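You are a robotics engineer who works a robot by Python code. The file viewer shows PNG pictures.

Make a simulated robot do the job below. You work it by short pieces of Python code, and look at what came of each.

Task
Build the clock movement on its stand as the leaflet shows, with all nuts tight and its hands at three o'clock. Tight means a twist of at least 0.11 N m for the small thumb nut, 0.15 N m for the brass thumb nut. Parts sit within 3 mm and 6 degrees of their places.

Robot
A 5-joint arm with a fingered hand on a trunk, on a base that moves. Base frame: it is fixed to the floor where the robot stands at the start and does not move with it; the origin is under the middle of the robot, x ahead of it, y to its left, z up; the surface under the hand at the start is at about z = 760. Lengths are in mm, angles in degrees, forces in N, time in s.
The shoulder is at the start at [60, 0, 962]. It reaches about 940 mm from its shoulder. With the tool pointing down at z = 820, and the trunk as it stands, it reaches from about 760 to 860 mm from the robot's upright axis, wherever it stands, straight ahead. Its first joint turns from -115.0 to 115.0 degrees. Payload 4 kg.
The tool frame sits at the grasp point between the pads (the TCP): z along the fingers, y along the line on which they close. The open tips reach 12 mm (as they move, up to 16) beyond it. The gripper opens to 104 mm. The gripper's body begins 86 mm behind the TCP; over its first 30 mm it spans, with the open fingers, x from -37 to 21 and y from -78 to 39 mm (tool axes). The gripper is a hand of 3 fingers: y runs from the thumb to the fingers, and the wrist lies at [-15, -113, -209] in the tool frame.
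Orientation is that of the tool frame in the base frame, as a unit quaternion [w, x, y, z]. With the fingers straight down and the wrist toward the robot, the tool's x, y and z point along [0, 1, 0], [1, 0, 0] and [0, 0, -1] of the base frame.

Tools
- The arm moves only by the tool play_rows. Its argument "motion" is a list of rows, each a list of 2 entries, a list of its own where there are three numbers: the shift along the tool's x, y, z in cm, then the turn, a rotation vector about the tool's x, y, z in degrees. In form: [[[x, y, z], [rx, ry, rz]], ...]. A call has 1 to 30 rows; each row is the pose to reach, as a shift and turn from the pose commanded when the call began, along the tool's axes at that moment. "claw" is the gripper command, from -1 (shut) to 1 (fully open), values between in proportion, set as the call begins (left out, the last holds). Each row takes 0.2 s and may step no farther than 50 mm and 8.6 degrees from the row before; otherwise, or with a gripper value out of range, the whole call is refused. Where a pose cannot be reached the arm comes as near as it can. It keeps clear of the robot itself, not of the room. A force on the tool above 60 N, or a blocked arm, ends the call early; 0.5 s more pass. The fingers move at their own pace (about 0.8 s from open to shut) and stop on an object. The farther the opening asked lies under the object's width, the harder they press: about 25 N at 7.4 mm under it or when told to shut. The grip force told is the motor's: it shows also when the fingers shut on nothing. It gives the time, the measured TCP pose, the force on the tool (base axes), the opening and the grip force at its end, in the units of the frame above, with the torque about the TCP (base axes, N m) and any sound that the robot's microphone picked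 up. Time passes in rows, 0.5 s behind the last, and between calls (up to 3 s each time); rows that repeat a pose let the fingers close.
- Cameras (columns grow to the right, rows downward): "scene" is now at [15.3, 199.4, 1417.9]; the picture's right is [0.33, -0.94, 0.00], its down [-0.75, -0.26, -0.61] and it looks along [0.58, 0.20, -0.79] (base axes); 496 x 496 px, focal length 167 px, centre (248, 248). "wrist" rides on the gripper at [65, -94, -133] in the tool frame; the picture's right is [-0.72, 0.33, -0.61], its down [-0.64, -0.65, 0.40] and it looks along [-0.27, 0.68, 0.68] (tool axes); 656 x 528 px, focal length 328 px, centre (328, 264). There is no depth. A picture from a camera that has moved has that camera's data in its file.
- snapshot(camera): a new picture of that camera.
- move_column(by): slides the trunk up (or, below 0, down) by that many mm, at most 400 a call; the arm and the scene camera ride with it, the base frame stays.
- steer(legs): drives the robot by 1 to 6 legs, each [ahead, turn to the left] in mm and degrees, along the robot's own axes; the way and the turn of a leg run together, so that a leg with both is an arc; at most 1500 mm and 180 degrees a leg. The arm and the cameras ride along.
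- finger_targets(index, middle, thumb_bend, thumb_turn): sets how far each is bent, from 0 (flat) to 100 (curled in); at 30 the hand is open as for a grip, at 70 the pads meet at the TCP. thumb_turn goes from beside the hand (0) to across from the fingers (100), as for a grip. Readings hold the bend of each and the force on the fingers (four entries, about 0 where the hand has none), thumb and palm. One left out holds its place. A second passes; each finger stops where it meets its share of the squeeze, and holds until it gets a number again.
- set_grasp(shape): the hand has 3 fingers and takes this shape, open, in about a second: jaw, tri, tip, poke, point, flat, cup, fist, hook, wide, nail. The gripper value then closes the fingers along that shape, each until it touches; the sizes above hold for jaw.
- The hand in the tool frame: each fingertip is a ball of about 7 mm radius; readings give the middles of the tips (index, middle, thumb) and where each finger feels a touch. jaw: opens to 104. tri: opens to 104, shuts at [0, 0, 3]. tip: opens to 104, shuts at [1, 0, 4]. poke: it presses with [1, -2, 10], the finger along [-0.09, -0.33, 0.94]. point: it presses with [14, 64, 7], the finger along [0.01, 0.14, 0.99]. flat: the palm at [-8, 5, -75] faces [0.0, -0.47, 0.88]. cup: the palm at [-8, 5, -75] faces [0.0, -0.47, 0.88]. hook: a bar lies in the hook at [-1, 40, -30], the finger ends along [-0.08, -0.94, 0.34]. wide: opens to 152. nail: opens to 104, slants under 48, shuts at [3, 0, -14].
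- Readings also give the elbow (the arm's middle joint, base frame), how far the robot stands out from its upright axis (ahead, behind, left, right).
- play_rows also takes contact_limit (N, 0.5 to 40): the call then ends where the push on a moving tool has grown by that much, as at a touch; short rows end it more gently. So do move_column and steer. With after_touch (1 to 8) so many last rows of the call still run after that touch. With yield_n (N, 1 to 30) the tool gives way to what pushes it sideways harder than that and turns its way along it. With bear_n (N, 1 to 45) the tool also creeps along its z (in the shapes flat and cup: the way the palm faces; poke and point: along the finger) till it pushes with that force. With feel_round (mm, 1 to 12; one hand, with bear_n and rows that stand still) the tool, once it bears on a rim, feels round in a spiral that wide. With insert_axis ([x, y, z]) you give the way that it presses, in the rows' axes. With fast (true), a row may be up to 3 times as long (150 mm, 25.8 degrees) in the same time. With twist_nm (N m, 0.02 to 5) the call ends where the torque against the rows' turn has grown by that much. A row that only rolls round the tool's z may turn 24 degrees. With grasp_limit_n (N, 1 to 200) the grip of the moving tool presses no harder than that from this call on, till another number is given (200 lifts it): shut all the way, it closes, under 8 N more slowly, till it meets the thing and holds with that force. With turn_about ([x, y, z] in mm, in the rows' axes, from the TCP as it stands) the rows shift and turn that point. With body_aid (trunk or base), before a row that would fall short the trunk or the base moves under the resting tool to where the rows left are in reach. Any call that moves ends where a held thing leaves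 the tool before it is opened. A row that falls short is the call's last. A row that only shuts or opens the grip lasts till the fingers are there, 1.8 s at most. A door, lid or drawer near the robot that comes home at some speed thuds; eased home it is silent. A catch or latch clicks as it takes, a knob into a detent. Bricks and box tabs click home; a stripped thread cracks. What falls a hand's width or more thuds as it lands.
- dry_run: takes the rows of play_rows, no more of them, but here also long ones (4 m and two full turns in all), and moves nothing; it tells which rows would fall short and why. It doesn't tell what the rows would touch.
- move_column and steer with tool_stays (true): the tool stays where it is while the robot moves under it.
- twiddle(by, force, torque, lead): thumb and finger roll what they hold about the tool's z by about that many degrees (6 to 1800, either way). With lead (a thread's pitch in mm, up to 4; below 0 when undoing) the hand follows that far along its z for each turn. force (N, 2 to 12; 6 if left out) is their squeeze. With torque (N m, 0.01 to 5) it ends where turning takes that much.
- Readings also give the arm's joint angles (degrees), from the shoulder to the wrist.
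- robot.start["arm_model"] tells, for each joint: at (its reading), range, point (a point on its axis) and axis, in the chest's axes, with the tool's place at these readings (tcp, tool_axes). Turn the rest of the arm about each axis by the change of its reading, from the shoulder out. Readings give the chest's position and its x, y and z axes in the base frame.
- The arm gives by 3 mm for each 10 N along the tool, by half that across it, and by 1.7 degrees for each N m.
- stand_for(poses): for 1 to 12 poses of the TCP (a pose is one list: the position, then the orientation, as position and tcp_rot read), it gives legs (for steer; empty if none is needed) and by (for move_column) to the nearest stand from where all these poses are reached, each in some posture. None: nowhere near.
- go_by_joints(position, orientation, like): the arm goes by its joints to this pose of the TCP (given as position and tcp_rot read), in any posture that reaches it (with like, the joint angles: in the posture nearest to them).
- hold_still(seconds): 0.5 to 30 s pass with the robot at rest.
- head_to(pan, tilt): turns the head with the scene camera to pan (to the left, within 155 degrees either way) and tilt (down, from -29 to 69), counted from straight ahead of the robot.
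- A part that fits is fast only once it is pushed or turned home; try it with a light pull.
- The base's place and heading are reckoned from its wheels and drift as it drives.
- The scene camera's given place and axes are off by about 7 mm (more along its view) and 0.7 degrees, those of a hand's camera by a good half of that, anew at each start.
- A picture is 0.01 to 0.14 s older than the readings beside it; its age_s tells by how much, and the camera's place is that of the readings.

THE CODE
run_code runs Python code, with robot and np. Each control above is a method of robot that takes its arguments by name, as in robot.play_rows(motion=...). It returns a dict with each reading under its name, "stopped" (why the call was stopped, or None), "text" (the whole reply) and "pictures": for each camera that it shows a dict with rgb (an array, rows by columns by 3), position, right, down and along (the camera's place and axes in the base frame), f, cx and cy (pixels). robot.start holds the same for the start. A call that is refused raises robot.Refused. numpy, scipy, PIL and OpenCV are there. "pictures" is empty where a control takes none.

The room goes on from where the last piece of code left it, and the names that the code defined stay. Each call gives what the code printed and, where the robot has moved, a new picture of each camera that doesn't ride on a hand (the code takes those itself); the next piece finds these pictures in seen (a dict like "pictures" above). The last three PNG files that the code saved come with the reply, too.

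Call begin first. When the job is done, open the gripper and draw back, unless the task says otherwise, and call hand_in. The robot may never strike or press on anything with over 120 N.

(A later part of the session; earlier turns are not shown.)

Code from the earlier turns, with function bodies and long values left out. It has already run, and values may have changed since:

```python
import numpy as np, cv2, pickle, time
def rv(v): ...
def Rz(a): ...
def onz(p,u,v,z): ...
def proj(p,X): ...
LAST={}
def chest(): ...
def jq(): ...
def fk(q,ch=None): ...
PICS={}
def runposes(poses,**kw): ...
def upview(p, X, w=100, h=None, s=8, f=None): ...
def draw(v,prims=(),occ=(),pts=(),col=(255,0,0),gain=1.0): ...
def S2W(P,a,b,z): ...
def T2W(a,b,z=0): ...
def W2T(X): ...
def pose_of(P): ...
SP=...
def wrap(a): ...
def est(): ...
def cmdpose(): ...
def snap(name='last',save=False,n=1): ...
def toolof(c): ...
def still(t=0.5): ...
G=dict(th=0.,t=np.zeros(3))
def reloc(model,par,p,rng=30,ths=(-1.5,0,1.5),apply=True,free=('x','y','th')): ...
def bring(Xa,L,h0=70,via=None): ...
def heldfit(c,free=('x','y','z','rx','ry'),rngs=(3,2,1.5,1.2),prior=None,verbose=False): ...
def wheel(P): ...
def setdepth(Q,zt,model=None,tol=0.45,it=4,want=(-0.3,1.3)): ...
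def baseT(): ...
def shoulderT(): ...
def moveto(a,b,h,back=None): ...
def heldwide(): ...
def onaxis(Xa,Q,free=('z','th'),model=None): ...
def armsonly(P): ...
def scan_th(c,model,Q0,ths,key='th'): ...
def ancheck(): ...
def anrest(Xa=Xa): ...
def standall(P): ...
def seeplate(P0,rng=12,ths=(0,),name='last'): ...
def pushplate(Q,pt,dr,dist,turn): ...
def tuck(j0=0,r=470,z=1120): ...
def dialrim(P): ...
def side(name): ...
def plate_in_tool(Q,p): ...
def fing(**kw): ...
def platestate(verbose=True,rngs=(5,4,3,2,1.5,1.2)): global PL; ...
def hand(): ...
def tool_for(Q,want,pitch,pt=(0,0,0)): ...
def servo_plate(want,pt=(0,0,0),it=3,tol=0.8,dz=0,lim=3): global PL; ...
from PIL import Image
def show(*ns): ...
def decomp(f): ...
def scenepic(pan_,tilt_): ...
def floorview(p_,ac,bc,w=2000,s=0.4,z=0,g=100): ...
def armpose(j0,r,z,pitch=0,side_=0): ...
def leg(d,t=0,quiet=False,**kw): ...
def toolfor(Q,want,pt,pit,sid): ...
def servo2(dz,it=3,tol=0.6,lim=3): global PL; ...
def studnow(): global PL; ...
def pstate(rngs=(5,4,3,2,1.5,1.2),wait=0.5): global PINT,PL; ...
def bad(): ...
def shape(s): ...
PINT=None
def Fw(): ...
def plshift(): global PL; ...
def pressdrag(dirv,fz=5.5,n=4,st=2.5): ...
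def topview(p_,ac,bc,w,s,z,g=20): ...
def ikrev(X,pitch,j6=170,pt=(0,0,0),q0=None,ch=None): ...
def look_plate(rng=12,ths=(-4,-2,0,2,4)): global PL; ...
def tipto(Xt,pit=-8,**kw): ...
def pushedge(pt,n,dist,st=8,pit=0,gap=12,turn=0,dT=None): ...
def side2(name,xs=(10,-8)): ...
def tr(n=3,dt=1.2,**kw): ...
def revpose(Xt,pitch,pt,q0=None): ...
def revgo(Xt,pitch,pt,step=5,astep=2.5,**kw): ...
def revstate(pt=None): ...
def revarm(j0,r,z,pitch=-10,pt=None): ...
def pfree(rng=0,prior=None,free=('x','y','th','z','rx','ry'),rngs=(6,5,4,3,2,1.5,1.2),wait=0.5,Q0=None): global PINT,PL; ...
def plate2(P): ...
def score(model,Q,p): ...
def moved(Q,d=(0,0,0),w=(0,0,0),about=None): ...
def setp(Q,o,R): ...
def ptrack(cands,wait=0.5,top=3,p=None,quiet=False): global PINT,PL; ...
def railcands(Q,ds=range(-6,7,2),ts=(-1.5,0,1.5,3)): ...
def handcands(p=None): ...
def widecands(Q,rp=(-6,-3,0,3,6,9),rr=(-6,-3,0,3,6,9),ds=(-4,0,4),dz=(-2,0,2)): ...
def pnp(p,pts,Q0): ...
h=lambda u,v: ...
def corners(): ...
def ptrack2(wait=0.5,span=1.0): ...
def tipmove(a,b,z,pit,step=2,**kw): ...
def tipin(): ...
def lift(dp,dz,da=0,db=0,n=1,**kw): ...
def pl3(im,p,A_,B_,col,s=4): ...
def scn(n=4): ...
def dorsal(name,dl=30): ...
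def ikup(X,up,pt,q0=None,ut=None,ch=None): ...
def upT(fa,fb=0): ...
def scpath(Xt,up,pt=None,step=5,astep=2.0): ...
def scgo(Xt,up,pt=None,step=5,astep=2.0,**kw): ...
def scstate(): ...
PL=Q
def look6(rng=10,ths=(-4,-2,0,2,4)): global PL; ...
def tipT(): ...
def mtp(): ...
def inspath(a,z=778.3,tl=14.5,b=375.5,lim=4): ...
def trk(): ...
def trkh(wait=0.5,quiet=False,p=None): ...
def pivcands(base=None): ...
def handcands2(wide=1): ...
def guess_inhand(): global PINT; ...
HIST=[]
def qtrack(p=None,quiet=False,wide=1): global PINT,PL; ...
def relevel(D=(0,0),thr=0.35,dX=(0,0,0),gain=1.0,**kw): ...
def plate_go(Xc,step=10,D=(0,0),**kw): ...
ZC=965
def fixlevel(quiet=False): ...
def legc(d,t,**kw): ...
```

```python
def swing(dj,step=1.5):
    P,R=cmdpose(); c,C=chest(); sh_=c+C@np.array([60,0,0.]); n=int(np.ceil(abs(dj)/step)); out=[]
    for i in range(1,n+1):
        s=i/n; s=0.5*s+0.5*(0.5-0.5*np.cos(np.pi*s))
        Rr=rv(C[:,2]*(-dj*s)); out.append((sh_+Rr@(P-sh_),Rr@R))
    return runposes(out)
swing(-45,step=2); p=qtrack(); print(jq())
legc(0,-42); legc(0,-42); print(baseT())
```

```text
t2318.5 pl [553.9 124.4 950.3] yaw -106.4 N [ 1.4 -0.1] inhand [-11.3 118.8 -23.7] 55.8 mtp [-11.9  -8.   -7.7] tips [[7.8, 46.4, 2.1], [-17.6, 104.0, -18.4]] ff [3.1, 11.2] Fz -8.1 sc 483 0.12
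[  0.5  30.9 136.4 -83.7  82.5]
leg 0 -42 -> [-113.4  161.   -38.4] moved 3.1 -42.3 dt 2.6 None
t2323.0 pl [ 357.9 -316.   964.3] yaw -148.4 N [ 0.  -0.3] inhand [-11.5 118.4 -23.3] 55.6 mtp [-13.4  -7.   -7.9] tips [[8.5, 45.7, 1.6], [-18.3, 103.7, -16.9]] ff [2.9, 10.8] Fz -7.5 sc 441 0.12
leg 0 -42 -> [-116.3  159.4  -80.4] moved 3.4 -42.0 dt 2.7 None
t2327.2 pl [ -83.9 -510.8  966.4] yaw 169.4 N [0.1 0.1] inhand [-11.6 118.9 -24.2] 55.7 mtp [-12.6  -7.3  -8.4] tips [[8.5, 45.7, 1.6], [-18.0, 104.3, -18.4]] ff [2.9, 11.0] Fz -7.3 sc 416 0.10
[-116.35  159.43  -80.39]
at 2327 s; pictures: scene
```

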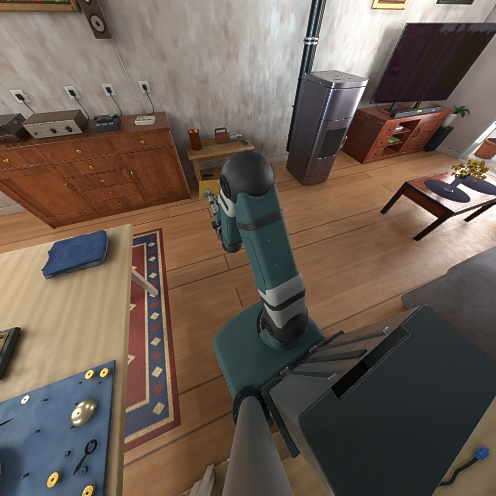

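```python
legc(300,0); 
if np.linalg.norm(HIST[-1][1]-HIST[0][1])<4: legc(600,0)
```

```text
leg 300 0 -> [ -63.5 -133.5  -80.2] moved 297.6 0.2 dt 9.2 None
t2337.9 pl [ -37.3 -803.4  965. ] yaw 168.8 N [ 0.2 -0.3] inhand [-11.8 119.1 -24.2] 55.9 mtp [-12.6  -8.7  -7.8] tips [[8.5, 45.7, 1.6], [-18.0, 104.3, -18.4]] ff [3.0, 10.8] Fz -8.3 sc 344 0.14
leg 600 0 -> [  30.6 -721.5  -81.2] moved 595.7 -1.0 dt 20.5 None
t2359.5 pl [   48.7 -1391.3   965.6] yaw 167.8 N [0.1 0.1] inhand [-12.  120.2 -23.6] 55.8 mtp [-13.   -8.6  -7.9] tips [[8.5, 45.7, 1.6], [-18.0, 104.3, -18.4]] ff [2.8, 10.8] Fz -7.1 sc 313 0.14
at 2360 s; pictures: scene
```

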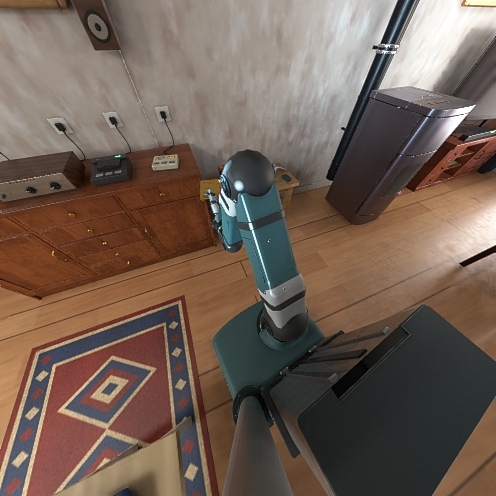

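```python
BIAS=[-0.8,0.0]
def Dbias():
    P,R=est(); f=R@np.array([0,.8,.6]); f[2]=0; f/=np.linalg.norm(f); l=np.cross([0,0,1],f)
    v=np.array([0,0,1.])+f*np.tan(np.radians(BIAS[0]))+l*np.tan(np.radians(BIAS[1])); return v/np.linalg.norm(v)
def fixlevel(quiet=False):
    still(0.5); p=qtrack(quiet=True)
    relevel(D=Dbias(),thr=-1,dX=(0,0,ZC-PL['z'])); p=qtrack(quiet=quiet)
    if np.degrees(np.linalg.norm(pose_of(PL)[1][:,2]-Dbias()))>0.7: relevel(D=Dbias()); p=qtrack(quiet=quiet)
    return p
p=fixlevel()
legc(340,40.5); legc(340,40.5)
p=PICS['last']
im=cv2.resize(p['rgb'],None,fx=2,fy=2,interpolation=cv2.INTER_CUBIC)
o,R=pose_of(PL); c4=[o+R@np.array([a,b,0]) for a,b in((90,-70),(90,70),(-90,70),(-90,-70))]
for i in range(4): pl3(im,p,c4[i],c4[(i+1)%4],(255,0,0),2)
Image.fromarray(im).save('w.png')
```

```text
t2360.9 pl [   47.6 -1389.9   964.7] yaw 167.7 N [-0.2  0.9] inhand [-12.  119.9 -23.9] 55.8 mtp [-13.2  -7.7  -8.2] tips [[8.5, 45.7, 1.6], [-18.0, 104.3, -18.4]] ff [3.0, 11.1] Fz -8.5 sc 330 0.13
leg 340 40.5 -> [  194.7 -1016.4   -41.9] moved 337.6 39.3 dt 2.6 None
t2364.7 pl [  633.1 -1528.8   965.1] yaw -153.0 N [-0.6  0.6] inhand [-11.9 119.9 -23.9] 55.7 mtp [-13.1  -8.1  -8.4] tips [[8.5, 45.7, 1.6], [-18.0, 104.3, -18.4]] ff [2.9, 10.9] Fz -7.4 sc 332 0.09
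leg 340 40.5 -> [  496.5 -1130.      0. ] moved 322.6 41.9 dt 3.0 None
t2369.0 pl [ 1159.2 -1218.    964.1] yaw -111.7 N [-0.8 -0.1] inhand [-11.5 119.2 -24.6] 56.3 mtp [-12.8  -6.8  -8.6] tips [[7.5, 46.0, 2.6], [-18.0, 104.3, -18.4]] ff [3.1, 11.1] Fz -8.1 sc 462 0.14
at 2369 s; pictures: scene, w.png
```

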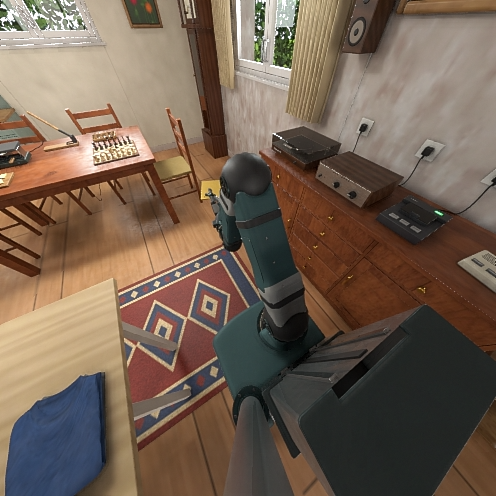

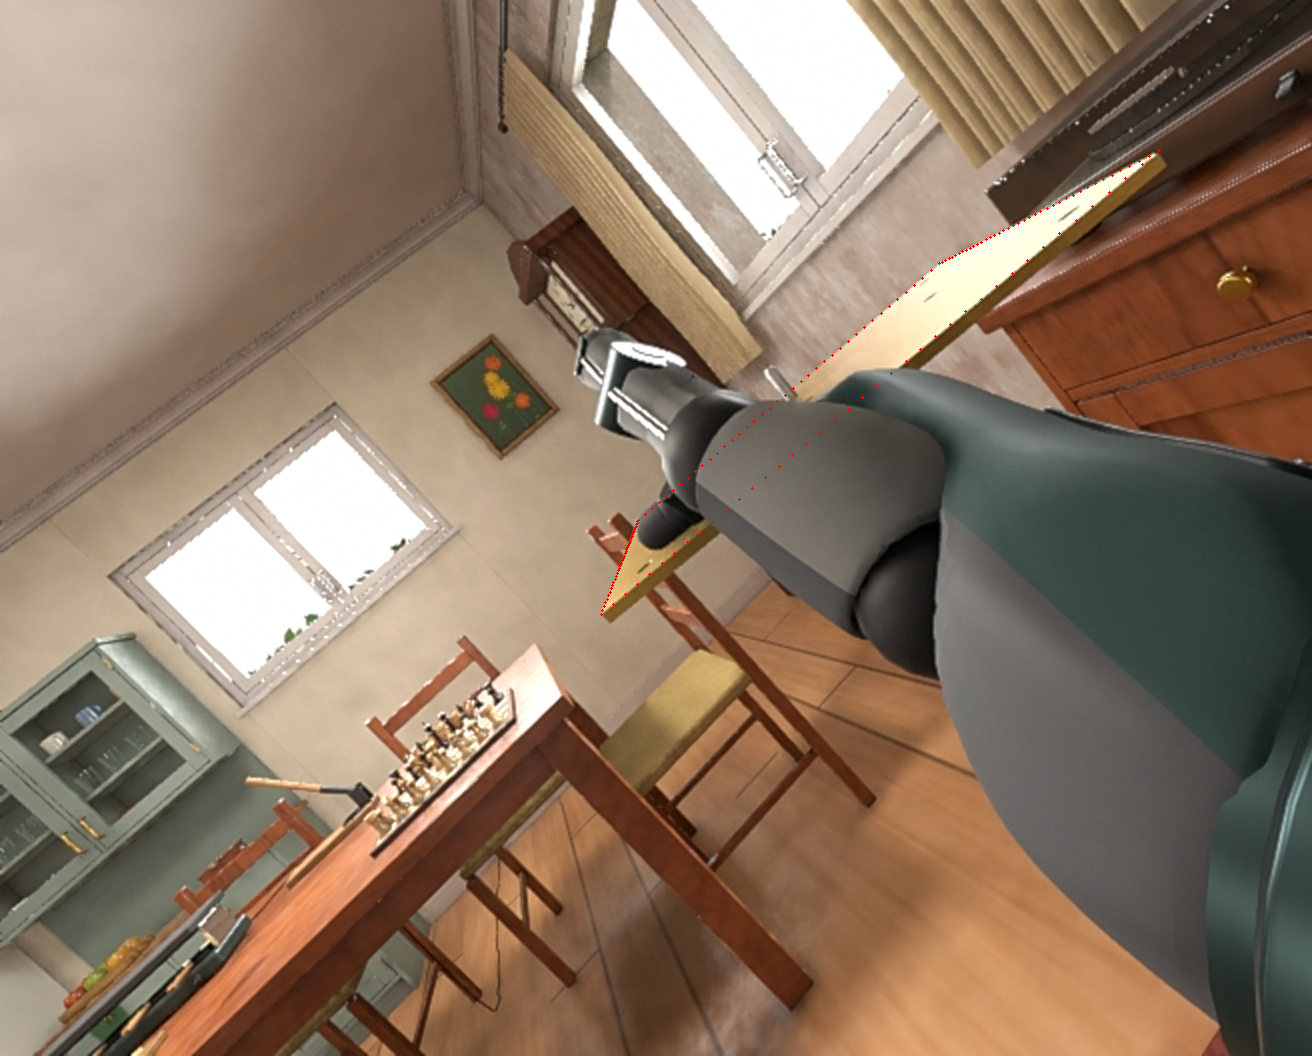

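```python
def scfix(pp):
    p_=dict(pp); Rg=Rz(G['th']); p_.update(position=Rg@p_['position']+G['t'],right=Rg@p_['right'],down=Rg@p_['down'],along=Rg@p_['along']); return p_
ps_=scfix(seen['scene'])
for nm,uv,z in [('table corner',(115,278),760),('table edge',(138,460),760),('sideboard top far',(259,152),850),('sb top near',(496,335),850),('sb foot',(305,300),0),('sb foot2',(290,270),0),('dining leg',(177,222),0)]:
    print(nm,W2T(onz(ps_,uv[0],uv[1],z)).round(0))
Image.fromarray(floorview(ps_,1100,-1100,2000,0.45,0)).save('a.png')
```

```text
table corner [1051. -642.  760.]
table edge [ 458. -647.  760.]
sideboard top far [ 1543. -1686.   850.]
sb top near [  178. -1690.   850.]
sb foot [  653. -1643.     0.]
sb foot2 [  947. -1712.     0.]
dining leg [2125. -950.    0.]
at 2369 s; pictures: a.png
```

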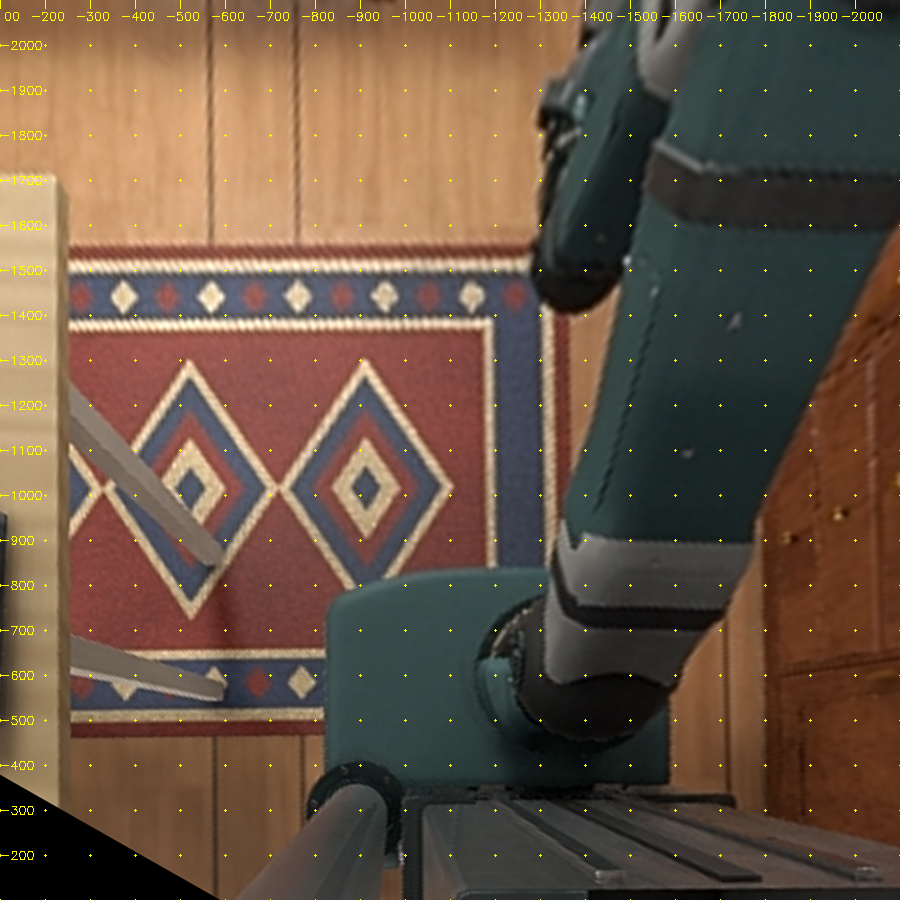

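```python
BIAS=[-0.5,-0.2]
legc(330,0); legc(333,0)
legc(0,37); legc(0,37); print(baseT())
```

```text
leg 330 0 -> [  823.  -1125.7     0.5] moved 326.6 0.5 dt 11.6 None
t2382.0 pl [ 1487.1 -1212.    966.2] yaw -111.3 N [-0.5  0.1] inhand [-11.9 119.3 -23.6] 56.2 mtp [-12.5  -8.2  -8.4] tips [[7.8, 46.3, 1.4], [-18.0, 104.3, -18.4]] ff [3.0, 11.0] Fz -8.0 sc 482 0.13
leg 333 0 -> [ 1134.8 -1123.1     0.3] moved 311.9 -0.2 dt 11.2 None
t2394.4 pl [ 1802.7 -1214.6   966.2] yaw -111.3 N [-0.7  0. ] inhand [-11.9 119.6 -24.1] 55.7 mtp [-12.6  -7.9  -8. ] tips [[8.2, 45.2, 2.4], [-18.0, 104.3, -18.4]] ff [3.0, 10.9] Fz -8.5 sc 451 0.15
leg 0 37 -> [ 1140.6 -1121.6    38.1] moved 6.0 37.8 dt 2.3 None
t2397.9 pl [1720.6 -788.6  964.9] yaw -74.2 N [-0.7  0.4] inhand [-11.8 118.1 -22.5] 55.9 mtp [-10.   -7.8  -7.9] tips [[8.0, 45.3, 1.9], [-18.0, 104.3, -18.4]] ff [2.8, 10.7] Fz -8.3 sc 465 0.11
t2398.7 pl [1721.8 -790.6  964.8] yaw -74.2 N [-0.1 -1. ] inhand [-12.1 120.1 -23.7] 56.1 mtp [-12.7  -8.4  -8.5] tips [[8.4, 45.8, 2.5], [-18.0, 104.3, -18.4]] ff [2.9, 10.7] Fz -8.7 sc 461 0.10
leg 0 37 -> [ 1139.3 -1121.2    74.6] moved 1.3 36.4 dt 2.4 None
t2402.6 pl [1409.8 -507.   966.4] yaw -37.7 N [-0.1 -0.7] inhand [-12.  119.8 -23.8] 55.9 mtp [-12.6  -8.4  -8.2] tips [[8.0, 46.5, 2.3], [-18.0, 104.3, -18.4]] ff [2.8, 10.7] Fz -8.2 sc 489 0.17
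[ 1139.31 -1121.2     74.55]
at 2403 s; pictures: scene
```

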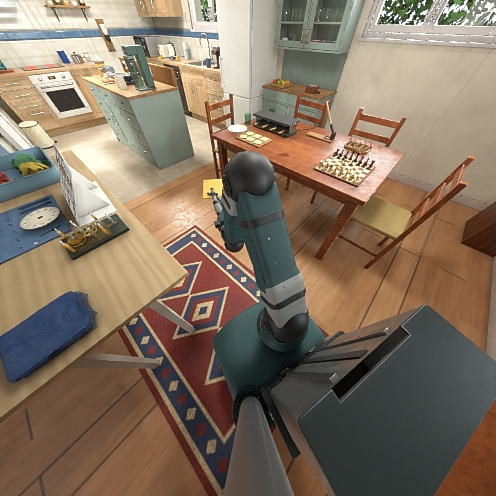

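```python
legc(0,37.5); p=PICS['last']; print(baseT())
for n in ['standall','stand','coarse','fitmodel','score','samples','draw','shiftG']: show(n)
im=draw(p,*standall(SP)) 
Image.fromarray(cv2.resize(np.array(im),None,fx=2,fy=2,interpolation=cv2.INTER_CUBIC)).save('w.png')
```

```text
b'],P['zp'],P['rp'],14,bot=True); cyl((i*P['pa']),(j*P['pb']),(P['zp']+5),P['zs'],P['rs'],4); ->L66; L216:; ?; ->L56; L224:; ?; L336:; a=each(((P['ba'],P['bb'],P['za']),(P['ta'],P['tb'],P['za']),(P['ea'],P['eb'],P['za']),(P['aa'],P['ab'],P['zan'])))#0; b=#1; z=#2; cyl(a,b,P['zb'],z,P['ra'],14); ->L336; L386:; ?; cyl(0,0,P['zb'],P['zc1'],P['ra'],20,top=False); cyl(0,0,(P['zc1']+2),P['zc2'],P['rc2'],4); cyl(P['la'],0,P['zb'],P['zl'],P['rl'],10); cyl(P['la'],0,(P['zl']+4),P['zls'],P['rs'],4); c=[(P['s0'],P['sb']),(P['s0'],-P['sb']),(P['s1'],-P['sb']),(P['s1'],P['sb'])]; L690:; k=each(range(4)); app P['zst']; app P['zst']; pr.append(('seg',W(*[]+c[k],**),W(*[]+c[((k+1)%4)],**),25)); ->L690; L806:; ?; c=[(P['qa'],P['qb']),(-P['qa'],P['qb']),(-P['qa'],-P['qb']),(P['qa'],-P['qb'])]; L916:; k=each(range(3)); app P['zb']; app P['zb']; pr.append(('seg',W(*[]+c[k],**),W(*[]+c[((k+1)%4)],**),25)); ->L916; L1032:; ?; pr.append(('seg',W(P['qa'],18,P['zb']),W(P['qa'],P['qb'],P['zb']),8)); pr.append(('seg',W(P['qa'],-18,P['zb']),W(P['qa'],-P['qb'],P['zb']),8)); return (pr,oc) 

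## coarse (model, par, p, rng=30, st=1.5, ths=(0,), sg=1.0) g=cv2.GaussianBlur(p['rgb'].astype(np.float32),(0, 0),sg); gx=(cv2.Sobel(g,-1,1,0)/8); gy=(cv2.Sobel(g,-1,0,1)/8); m=(p.get('mask',HM)>0); best=(-1,); L278:; th=each(ths); pp=dict(par); pp['th']=(pp.get('th',0)+th); pr=model(pp)#0; oc=#1; P=samples(pr,p['position'])#0; T=#1; I=#2; k=(~occluded(P,p['position'],oc)&(((P-p['position'])@p['along'])>30)); P=P[k]; T=T[k]; t=(proj(p,(P+(0.1*T)))-proj(p,P)); t=(t/=(np.linalg.norm(t,axis=1,keepdims=True)+1e-12)); d=np.arange(-rng,(rng+0.01),st); L736:; a=each(d); L748:; b=each(d); app [a,b,0]; ->L748; L768:; []; ->L736; L776:; a; b=b; a=np.array; D=?(?); uv=proj(p,(P[None]+D[(:,None)])); u=np.clip(uv[(Ellipsis, 0)].astype(int),0,655); v=np.clip(uv[(Ellipsis, 1)].astype(int),0,527); a=np.linalg.norm(((gx[(v,u)]*-t[(None,:,1:)])+(gy[(v,u)]*t[(None,:,:1)])),axis=2); b=np.linalg.norm(((gx[(v,u)]*t[(None,:,:1)])+(gy[(v,u)]*t[(None,:,1:)])),axis=2); sc=(np.sqrt(np.clip((a-b),0,30))*m[(v,u)]).sum(1); j=sc.argmax(); if (sc[j]>best[0]) ->L1502; ->L278; L1502:; best=(sc[j],D[j],th); ->L278; L1530:; ?; pp=dict(par); pp['x']=(pp['x']+=best[1][0]); pp['y']=(pp['y']+=best[1][1]); pp['th']=(pp.get('th',0)+best[2]); return pp; ?; b=?; a=?; RERAISE  

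## fitmodel (model, par, free, pics, sig=(0.6, 0.05), rngs=(4, 3, 2, 1.5, 1.2), mask=None, prior=None, gmin=6, verbose=True) par=dict(par); n=len(pics); nf=len(free); L130:; k=each(free); app par[k]; ->L130; L150:; []; k=np.r_; ifnot sig ->L212; <(6*n)>->L214; L212:; L214:; x=?[(k,np.zeros(0))].astype(float); x0=x.copy(); get={pp=dict(par); pp.update(zip(free,x[:nf])); pr=model(pp)#0; oc=#1; L142:; i=each(enumerate(pics))#0; p=#1; ifnot sig ->L224; <pert(p,x[(nf+(6*i)):((nf+(6*i))+6)])>->L226; L224:; L226:; app p; ->L142; L232:; []; p=oc; i=p; return (?,pp,pr,i); ?; p=?; i=?; RERAISE }; L324:; p=each(pics); prep(p); ->L324; L356:; ?; L364:; rng=each(rngs); pp=get(x)#0; pr=#1; oc=#2; cs=#3; data=[]; L406:; c=each(cs); P=samples(pr,c['position'])#0; T=#1; I=#2; uv=proj(c,P); t=(proj(c,(P+(0.1*T)))-uv); t=(t/=(np.linalg.norm(t,axis=1,keepdims=True)+1e-12)); nr=np.c_[(-t[(:,1)],t[(:,0)])]; ok=((((((uv[(:,0)]>4)&(uv[(:,0)]<651))&(uv[(:,1)]>4))&(uv[(:,1)]<523))&(((P-c['position'])@c['along'])>20))&~occluded(P,c['position'],oc)); m=c.get('mask',mask); _IF_NONE m ->L1094; ok=(ok&=(m[(np.clip(uv[(:,1)].astype(int),0,527),np.clip(uv[(:,0)].astype(int),0,655))]>0)); L1094:; e=findedges(c,np.where(ok[(:,None)],uv,100.0),nr,rng,gmin)#0; k=#1; ok=(ok&=k); data.append((ok,e[ok],nr[ok],I[ok])); ->L406; L1260:; ?; res={pp=get(x)#0; pr=#1; oc=#2; cs=#3; L98:; c=each(zip(cs,data))#0; ok=#1#0; e=#1; nr=#2; I=#3; app ((proj(c,samples(pr,c['position'])[0][ok])-e)*nr).sum(1); ->L98; L222:; []; I=np.concatenate; nr=e; e=ok; ok=c; c=I; return ?(nr); ?; I=?; nr=?; e=?; ok=?; c=?; RERAISE }; L1322:; k=each(free); if prior ->L1350; prior; L1350:; app (1/{}.get(k,20.0)); ->L1322; L1392:; []; k=np.r_; ifnot sig ->L1530; <np.tile((1/np.r_[(([sig[0]]*3),([sig[1]]*3))]),n)>->L1532; L1530:; L1532:; pw=?[(k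,[])]; r=res(x); L1636:; j=each(range(len(x))); app ((res((x+(0.001*np.eye(len(x))[j])))-r)/0.001); ->L1636; L1748:; []; j=np.array; J=?(j).T; dx=np.zeros(len(x)); L1868:; it=each(range(8)); ifnot it ->L1916; <(rng*0.25)>->L1918; L1916:; L1918:; w=((1/(1+(((r+(J@dx))/rng)**2)))/0.25); A=(((J.T*w)@J)+np.diag((pw**2))); dx=np.linalg.solve(A,((-(J.T*w)@r)-((pw**2)*(x-x0)))); ->L1868; L2154:; ?; x=(x+dx); ->L364; L2174:; ?; pp=get(x)#0; pr=#1; oc=#2; cs=#3; r=res(x); sd=np.sqrt(np.diag(np.linalg.inv(A))); ifnot verbose ->L2636; print('n',len(r),('med %.2f'%np.median(abs(r))),' '.join({?; L12:; k=each(.0)#0; s_=#1; YIELD_VALUE ; ('%s=%.2f(%.2f)'%(k,pp[k],s_)); ->L12; L52:; ?; return None; RERAISE }<zip(free,sd)>)); ifnot sig ->L2636; ifnot (verbose>1) ->L2636; print(x[nf:].reshape(-1,6)); L2636:; fitmodel.data=data; fitmodel.sd=dict(zip(free,sd)); fitmodel.med=np.median(abs(r)); return (pp,cs); ?; k=?; RERAISE ; ?; k=?; RERAISE ; ?; j=?; RERAISE  

## score (model, Q, p) pr=model(Q)#0; oc=#1; P=samples(pr,p['position'])#0; T_=#1; I=#2; uv=proj(p,P); t=(proj(p,(P+(0.1*T_)))-uv); t=(t/=(np.linalg.norm(t,axis=1,keepdims=True)+1e-12)); ifnot ('gxy' not in p) ->L426; g=cv2.GaussianBlur(p['rgb'].astype(np.float32),(0, 0),0.8); p['gxy']=((cv2.Sobel(g,-1,1,0)/8),(cv2.Sobel(g,-1,0,1)/8)); L426:; ok=((((uv[(:,0)]>2)&(uv[(:,0)]<653))&(uv[(:,1)]>2))&(uv[(:,1)]<525)); uv=uv[ok]; t=t[ok]; u=uv.round().astype(int); m=(p['mask'][(u[(:,1)],u[(:,0)])]>0); L684:; g=each(p['gxy']); app g[(u[(:,1)],u[(:,0)])]; ->L684; L734:; []; g=g; gx=?#0; gy=#1; a=np.linalg.norm(((-gx*t[(:,1:)])+(gy*t[(:,:1)])),axis=1); b=np.linalg.norm(((gx*t[(:,:1)])+(gy*t[(:,1:)])),axis=1); return (np.sqrt(np.clip((a-b),0,40))*m).sum(); ?; g=?; RERAISE  

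## samples (prims, C) Ps=[]; Ts=[]; Is=[]; L36:; k=each(enumerate(prims))#0; pr=#1; ifnot (pr[0]=='seg') ->L400; n=pr[3]; B=np.array(pr[2],float); A=np.array(pr[1],float); t=((np.arange(n)+0.5)/n); P=(A+(t[(:,None)]*(B-A))); T=np.tile(((B-A)/np.linalg.norm((B-A))),(n,1)); ->L1954; L400:; ifnot (pr[0] in ('circ', 'near', 'far')) ->L1226; n=pr[3]; r=pr[2]; c=np.array(pr[1],float); ifnot (len(pr)>4) ->L536; <pr[4]>->L576; L536:; L576:; Rm=np.eye(3); d=(Rm.T@(C-c)); a0=np.arctan2(d[1],d[0]); a=dict(('circ', 'near', 'far'):(((np.arange(n)*2)*np.pi)/n),(a0+np.linspace(-1.3,1.3,n)),((a0+np.pi)+np.linspace(-1.3,1.3,n)))[pr[0]]; P=(c+((r*np.c_[(np.cos(a),np.sin(a),(0*a))])@Rm.T)); T=(np.c_[(-np.sin(a),np.cos(a),(0*a))]@Rm.T); ->L1954; L1226:; ifnot (pr[0]=='cyl') ->L1954; A=(np.array(pr[1],float),np.array(pr[2],float),pr[3],pr[4])#0; B=#1; r=#2; n=#3; ax=((B-A)/np.linalg.norm((B-A))); d=(C-A); d=(d-(ax*(d@ax))); D=np.linalg.norm(d); d=(d/D); e=np.cross(ax,d); cs=np.clip((r/D),-1,1); sn=np.sqrt((1-(cs*cs))); t=((np.arange(n)+0.5)/n); L=(A+(t[(:,None)]*(B-A))); P=np.r_[((L+(r*((cs*d)+(sn*e)))),(L+(r*((cs*d)-(sn*e)))))]; T=np.tile(ax,((2*n),1)); L1954:; Ps.append(P); Ts.append(T); Is.append(np.full(len(P),k)); ->L36; L2120:; ?; return (np.concatenate(Ps),np.concatenate(Ts),np.concatenate(Is)) 

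## draw (v, prims=(), occ=(), pts=(), col=(255, 0, 0), gain=1.0) im=np.clip((v['rgb'].astype(np.float32)*gain),0,255).astype(np.uint8).copy(); ifnot len(prims) ->L562; P=samples(prims,v['position'])#0; T=#1; I=#2; P=P[~occluded(P,v['position'],occ)]; L328:; u=each(proj(v,P)); if (abs(u).max()<5000) ->L396; ->L328; L396:; cv2.circle(im,(int(((u[0]-0.5)*16)),int(((u[1]-0.5)*16))),20,col,-1,cv2.LINE_AA,4); ->L328; L558:; ?; L562:; L566:; X=each(pts); u=proj(v,X); cv2.drawMarker(im,(int(u[0]),int(u[1])),(0, 255, 0),cv2.MARKER_CROSS,12,1); ->L566; L730:; ?; return im 

## shiftG (dth, dt, about) R=Rz(dth); about=np.array(about,float); G['t']=(((R@(G['t']-about))+about)+dt); G['th']=(G['th']+=dth); _IF_NONE CMD['p'] ->L278; CMD['p']=(((R@(CMD['p']-about))+about)+dt); CMD['R']=(R@CMD['R']); L278:; reframe(); return None
at 2407 s; pictures: scene, w.png
```

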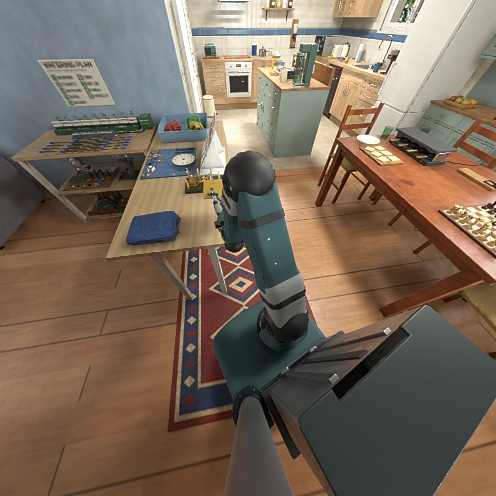

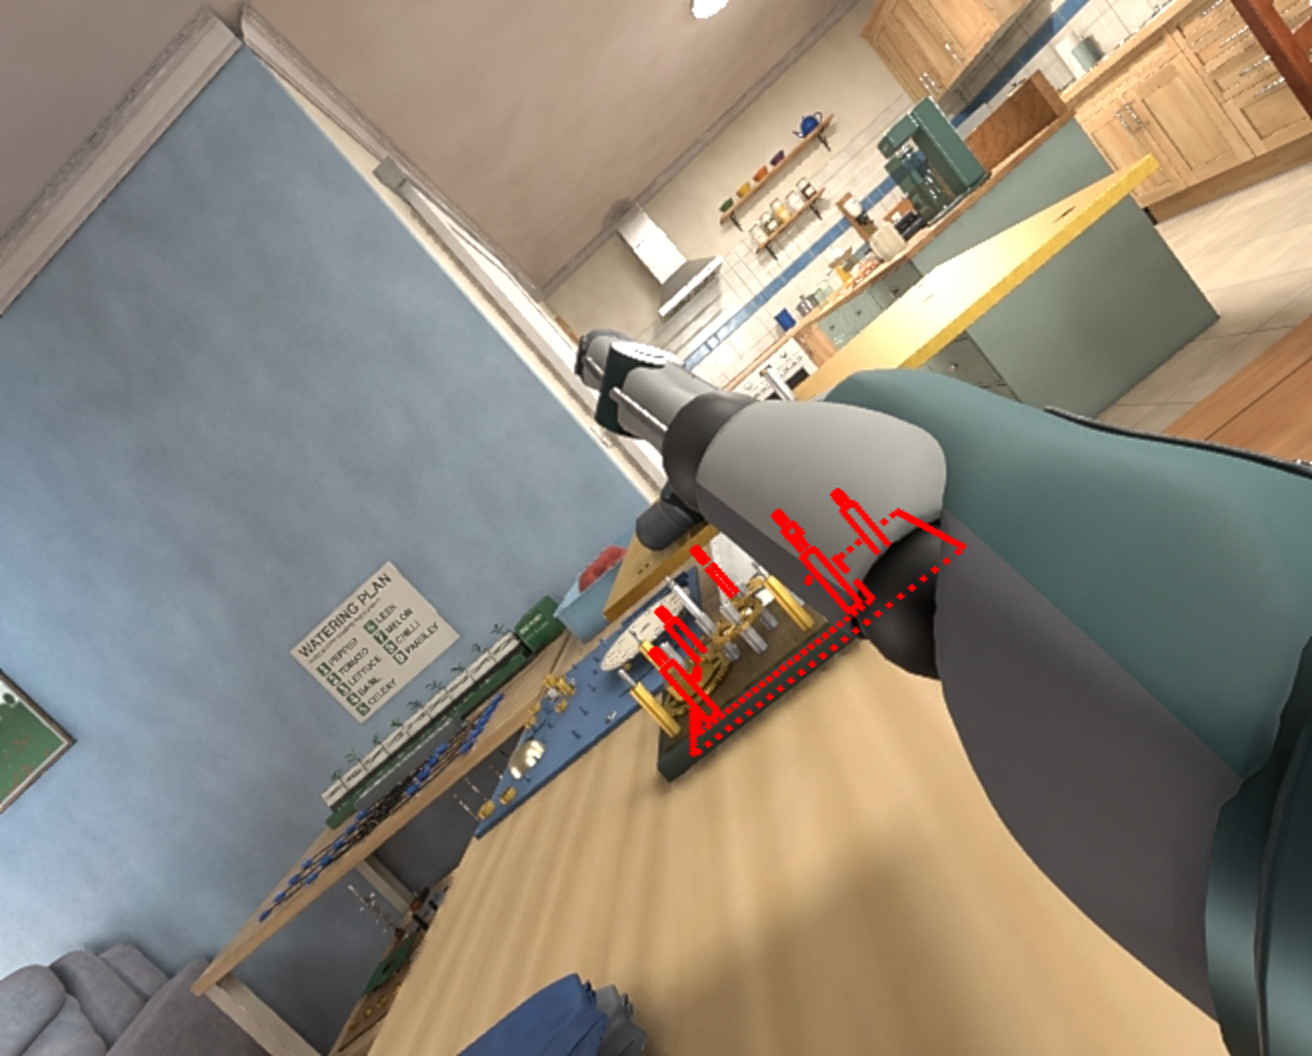

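```python
print(HIST[-1],baseT())
def stand_vis(p):
    # mask out the held plate, then fit the stand
    q=dict(p); m=p['mask'].copy(); o,R=pose_of(PL)
    pts=np.array([o+R@np.array([a,b,z]) for a in (-92,92) for b in (-72,72) for z in (1,-5)])
    cv2.fillConvexPoly(m,cv2.convexHull(proj(p,pts).astype(np.int32)),0); q['mask']=m; q.pop('gxy',None)
    return q
q=stand_vis(p)
Q=reloc(standall,SP,q,rng=60,ths=(-3,-1.5,0,1.5,3),apply=False)
im=upview(p,pose_of(Q)[0]*[1,1,0]+[0,0,820],300,200,3.5)
Image.fromarray(draw(im,*standall(Q))).save('a.png')
```

```text
(2406.7, array([-12.06, 120.39, -23.27]), np.float64(55.79766775671329), array([ 0.12, -0.52])) [ 1134.7  -1120.97   112.33]
n 111 med 0.28 x=798.08(0.60) y=218.46(0.74) th=24.72(0.16)
shift [ 42.87 -22.27   0.  ] -1.19
Traceback (most recent call last):
  File "code241", line 10, in <module>
    im=upview(p,pose_of(Q)[0]*[1,1,0]+[0,0,820],300,200,3.5)
                ~~~~~~~^^^
  File "code25", line 5, in pose_of
    R=rv([P.get('rx',0),P.get('ry',0),0])@Rz(P.get('th',0)); return np.array([P['x'],P['y'],P['z']]),R
                                                                                            ~^^^^^
KeyError: 'z'
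at 2407 s; pictures: none, as the robot has not moved
```

```python
print({k:round(float(v),1) for k,v in SP.items()})
im=upview(p,np.array([Q['x'],Q['y'],820]),300,200,3.5)
Image.fromarray(draw(im,*standall(Q))).save('a.png')
```

```text
{'x': 846.3, 'y': 215.3, 'th': 23.5, 'dz': 0.0, 'pa': 75.0, 'pb': 55.0, 'rp': 5.8, 'zp': 840.6, 'rs': 2.6, 'zs': 858.6, 'zb': 784.6, 'za': 837.8, 'ra': 3.0, 'ba': -46.2, 'bb': 0.1, 'ta': 28.7, 'tb': -28.1, 'ea': 46.1, 'eb': 1.4, 'aa': 78.8, 'ab': 1.4, 'zan': 838.4, 'la': 126.2, 'rl': 5.8, 'zl': 834.7, 'zls': 851.3, 'zc1': 875.0, 'zc2': 892.9, 'rc2': 2.1, 's0': -101.5, 's1': 166.1, 'sb': 81.9, 'zst': 777.7, 'qa': 90.0, 'qb': 69.7}
at 2407 s; pictures: a.png
```

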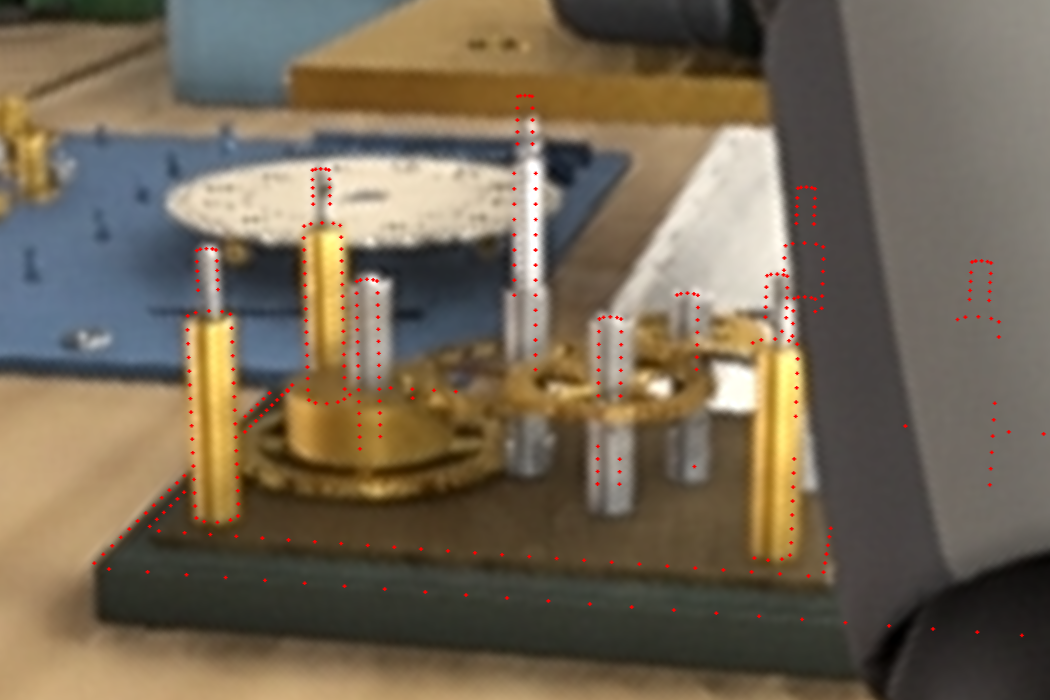

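```python
Q=reloc(standall,SP,q,rng=60,ths=(-3,-1.5,0,1.5,3),apply=True)
still(0.5); p=qtrack(); print(baseT(),shoulderT(),jq())
CS=S2W(SP,0,0,897)
def yaw_at(base_d=0,turn=0):
    c,C=chest(); Rr=Rz(turn); C2=Rr@C; c2=c+C2[:,0]*base_d
    q_,e=ikup(CS,np.array([0,0,1.]),PINT[0],ut=PINT[1][:,2],ch=(c2,C2)); P,R=fk(q_,(c2,C2)); Rp=R@PINT[1]
    return wrap(np.degrees(np.arctan2(Rp[1,0],Rp[0,0]))-SP['th']),q_.round(0),round(e,1),W2T(c2).round(0)
for t_ in (0,-10,-20,-30):
    for d_ in (120,160,200): print(t_,d_,yaw_at(d_,t_))
```

```text
n 111 med 0.28 x=798.08(0.60) y=218.46(0.74) th=24.72(0.16)
shift [ 42.87 -22.27   0.  ] -1.19
t2407.2 pl [1011.3 -492.7  965.6] yaw -1.1 N [ 0.1 -0.5] inhand [-12.  120.4 -23.5] 55.8 mtp [-13.1  -8.8  -9. ] tips [[7.3, 45.0, 1.8], [-18.7, 103.8, -17.8]] ff [2.9, 10.7] Fz -8.3 sc 463 0.14
[ 1156.75 -1149.58   111.14] [ 1137.07 -1094.53   975.56] [  2.7  31.3 135.3 -85.1  81.9]
0 120 (np.float64(0.5803169237973123), array([  1.,  65.,  74., -57.,  82.]), np.float64(0.0), array([ 1115., -1039.,   976.]))
0 160 (np.float64(0.5293727791613492), array([  1.,  60.,  86., -63.,  82.]), np.float64(0.0), array([ 1101., -1001.,   975.]))
0 200 (np.float64(0.4732672414357353), array([  1.,  56.,  96., -69.,  82.]), np.float64(0.0), array([1086., -964.,  975.]))
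-10 120 (np.float64(2.639820852944581), array([-11.,  65.,  74., -57.,  82.]), np.float64(0.0), array([ 1135., -1033.,   976.]))
-10 160 (np.float64(3.16740377375649), array([-12.,  60.,  86., -63.,  82.]), np.float64(0.0), array([1127., -994.,  975.]))
-10 200 (np.float64(3.7478553727217445), array([-12.,  56.,  96., -69.,  82.]), np.float64(0.0), array([1120., -954.,  975.]))
-20 120 (np.float64(4.609065700225301), array([-23.,  66.,  72., -56.,  82.]), np.float64(0.0), array([ 1156., -1030.,   976.]))
-20 160 (np.float64(5.676516375776515), array([-24.,  61.,  83., -62.,  82.]), np.float64(0.0), array([1155., -990.,  975.]))
-20 200 (np.float64(6.843337223979887), array([-25.,  57.,  93., -68.,  82.]), np.float64(0.0), array([1154., -950.,  975.]))
-30 120 (np.float64(6.392166342789949), array([-35.,  68.,  68., -53.,  82.]), np.float64(0.0), array([ 1177., -1032.,   976.]))
-30 160 (np.float64(7.920977964947355), array([-36.,  63.,  79., -59.,  82.]), np.float64(0.0), array([1183., -992.,  975.]))
-30 200 (np.float64(9.573704691067292), array([-38.,  59.,  88., -65.,  82.]), np.float64(0.0), array([1189., -953.,  975.]))
at 2407 s; pictures: scene
```

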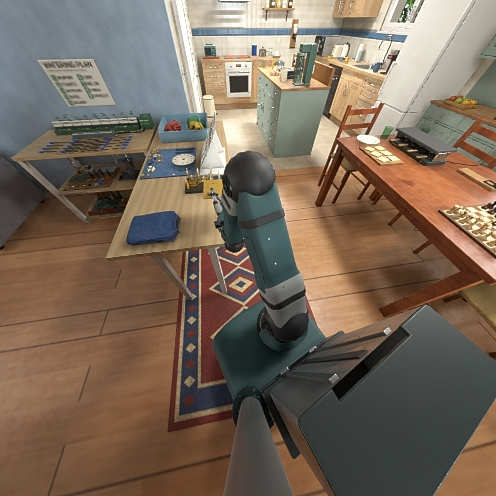

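```python
BIAS=[-0.3,-0.1]
legc(165,3.0)
def seestand(p,rng=6,ths=(-1,0,1),apply=True,free=('x','y','th')):
    global PL
    q=stand_vis(p); G0=(G['th'],G['t'].copy())
    Q=reloc(standall,SP,q,rng=rng,ths=ths,apply=apply,free=free)
    if apply:
        for k in ('position','right','down','along'): p[k]=q[k]
        P,Rt=toolof(p); setp(PL,P+Rt@PINT[0],Rt@PINT[1])
    return Q
p=qtrack(); seestand(p,rng=20)
print(yaw_at())
plate_go(S2W(SP,30,-110,935),step=8,D=Dbias()); still(0.5); p=qtrack(); Q=seestand(p,rng=9)
im=upview(p,S2W(SP,0,0,850),300,220,3.5)
Image.fromarray(draw(im,*standall(SP))).save('a.png')
```

```text
leg 165 3.0 -> [1096.5 -998.2  114. ] moved 162.9 2.9 dt 6.0 None
t2414.4 pl [ 915.5 -346.8  964.8] yaw 2.2 N [ 0.4 -0.3] inhand [-12.1 120.6 -23.4] 55.3 mtp [-13.3  -9.3  -8.2] tips [[7.3, 45.3, 1.8], [-18.7, 103.8, -17.8]] ff [3.0, 10.9] Fz -8.1 sc 430 0.19
t2414.4 pl [ 915.5 -346.8  964.8] yaw 2.2 N [ 0.4 -0.3] inhand [-12.1 120.6 -23.4] 55.3 mtp [-13.3  -9.3  -8.3] tips [[7.3, 45.3, 1.8], [-18.7, 103.8, -17.8]] ff [3.0, 10.9] Fz -8.1 sc 431 0.18
n 3 med 0.11 x=849.02(9.82) y=196.08(18.22) th=24.15(4.22)
shift [ 5.2  18.66  0.  ] -0.61
(np.float64(0.6046517760617292), array([  4.,  57.,  92., -67.,  82.]), np.float64(0.0), array([1089., -981.,  976.]))
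t2417.8 pl [ 891.5 -251.3  935.4] yaw 0.7 N [ 0.3 -0.3] inhand [-12.  120.3 -24.2] 56.1 mtp [-13.9  -8.9  -7.9] tips [[8.5, 45.7, 2.1], [-17.7, 104.0, -18.3]] ff [3.0, 11.2] Fz -8.4 sc 425 0.18
n 18 med 0.39 x=848.98(0.97) y=205.50(0.40) th=21.91(0.78)
shift [ 1.45 10.02  0.  ] 1.62
at 2418 s; pictures: scene, a.png
```

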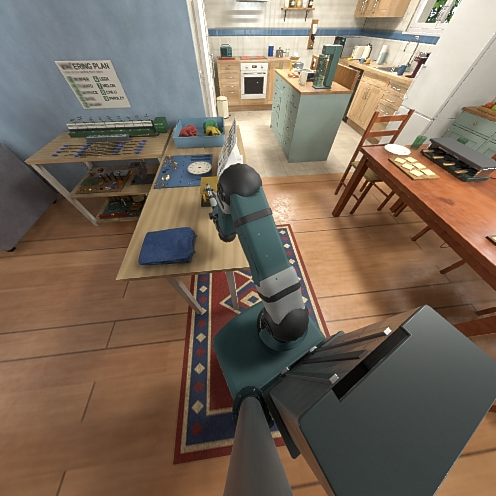

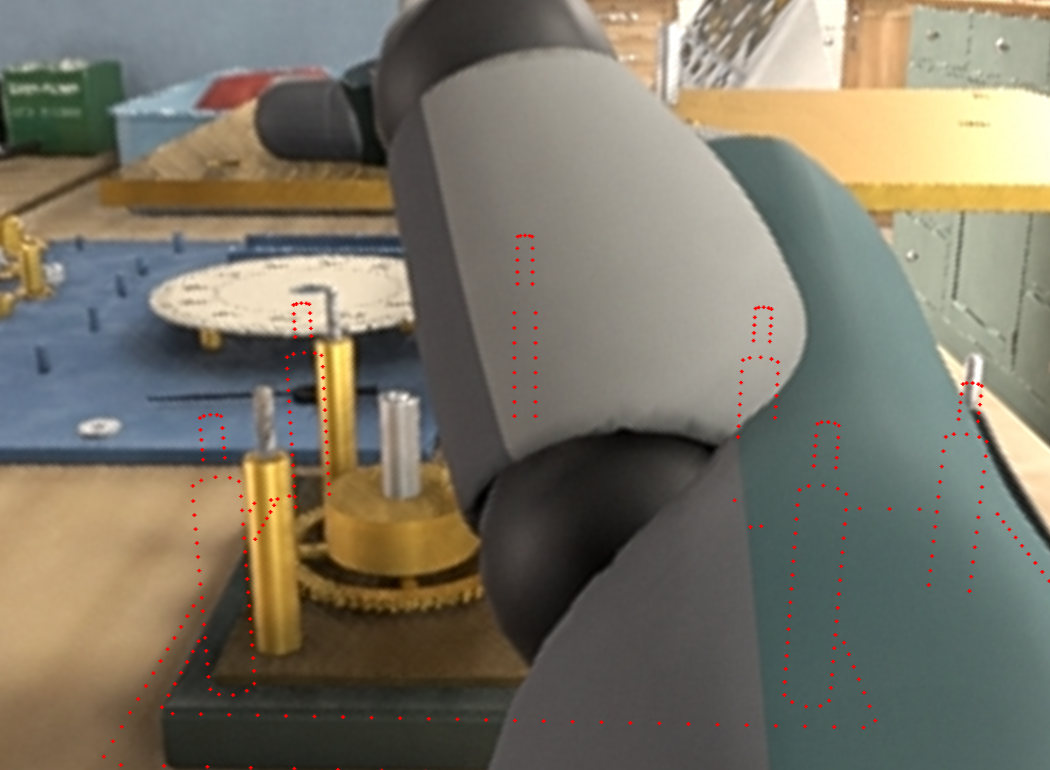

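```python
HMASK=np.full((528,656),255,np.uint8)
poly=np.array([(572,335),(610,325),(690,352),(760,395),(825,395),(860,366),(905,366),(1050,402),(1312,459),(1312,1056),(1215,1056),(1212,1020),(996,832),(947,742),(935,683),(857,643),(700,522),(690,535),(655,553),(634,540),(636,512),(664,485),(660,468),(593,428),(572,380)])/2
cv2.fillPoly(HMASK,[poly.round().astype(np.int32)],0); HMASK=cv2.erode(HMASK,np.ones((5,5),np.uint8))
HMASK[:3]=0;HMASK[-3:]=0;HMASK[:,:3]=0;HMASK[:,-3:]=0
_snap0=snap
USEMASK=[True]
def snap(name='last',save=False,n=1):
    p=_snap0(name,save,n)
    if USEMASK[0]: p['mask']=HMASK.copy()
    return p
p=qtrack()
Q=seestand(p,rng=45,ths=(-3,-2,-1,0,1,2),apply=False)
im=upview(p,S2W(SP,0,0,850),300,220,3.5)
a1=draw(im,*standall(Q)); 
v=p['rgb'].copy(); v[stand_vis(p)['mask']==0]//=2
Image.fromarray(a1).save('a.png'); Image.fromarray(cv2.resize(v,None,fx=1.5,fy=1.5)).save('b.png')
```

```text
t2417.8 pl [ 895.6 -240.6  935.3] yaw 2.0 N [ 0.3 -0.2] inhand [-12.  120.  -24.2] 56.3 mtp [-13.6  -8.7  -7.8] tips [[8.5, 45.7, 2.1], [-17.7, 104.0, -18.3]] ff [3.0, 11.2] Fz -8.4 sc 471 0.20
n 135 med 0.27 x=844.58(0.17) y=237.14(0.23) th=24.54(0.09)
shift [ -7.21 -20.73   0.  ] -1.01
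at 2418 s; pictures: a.png, b.png
```

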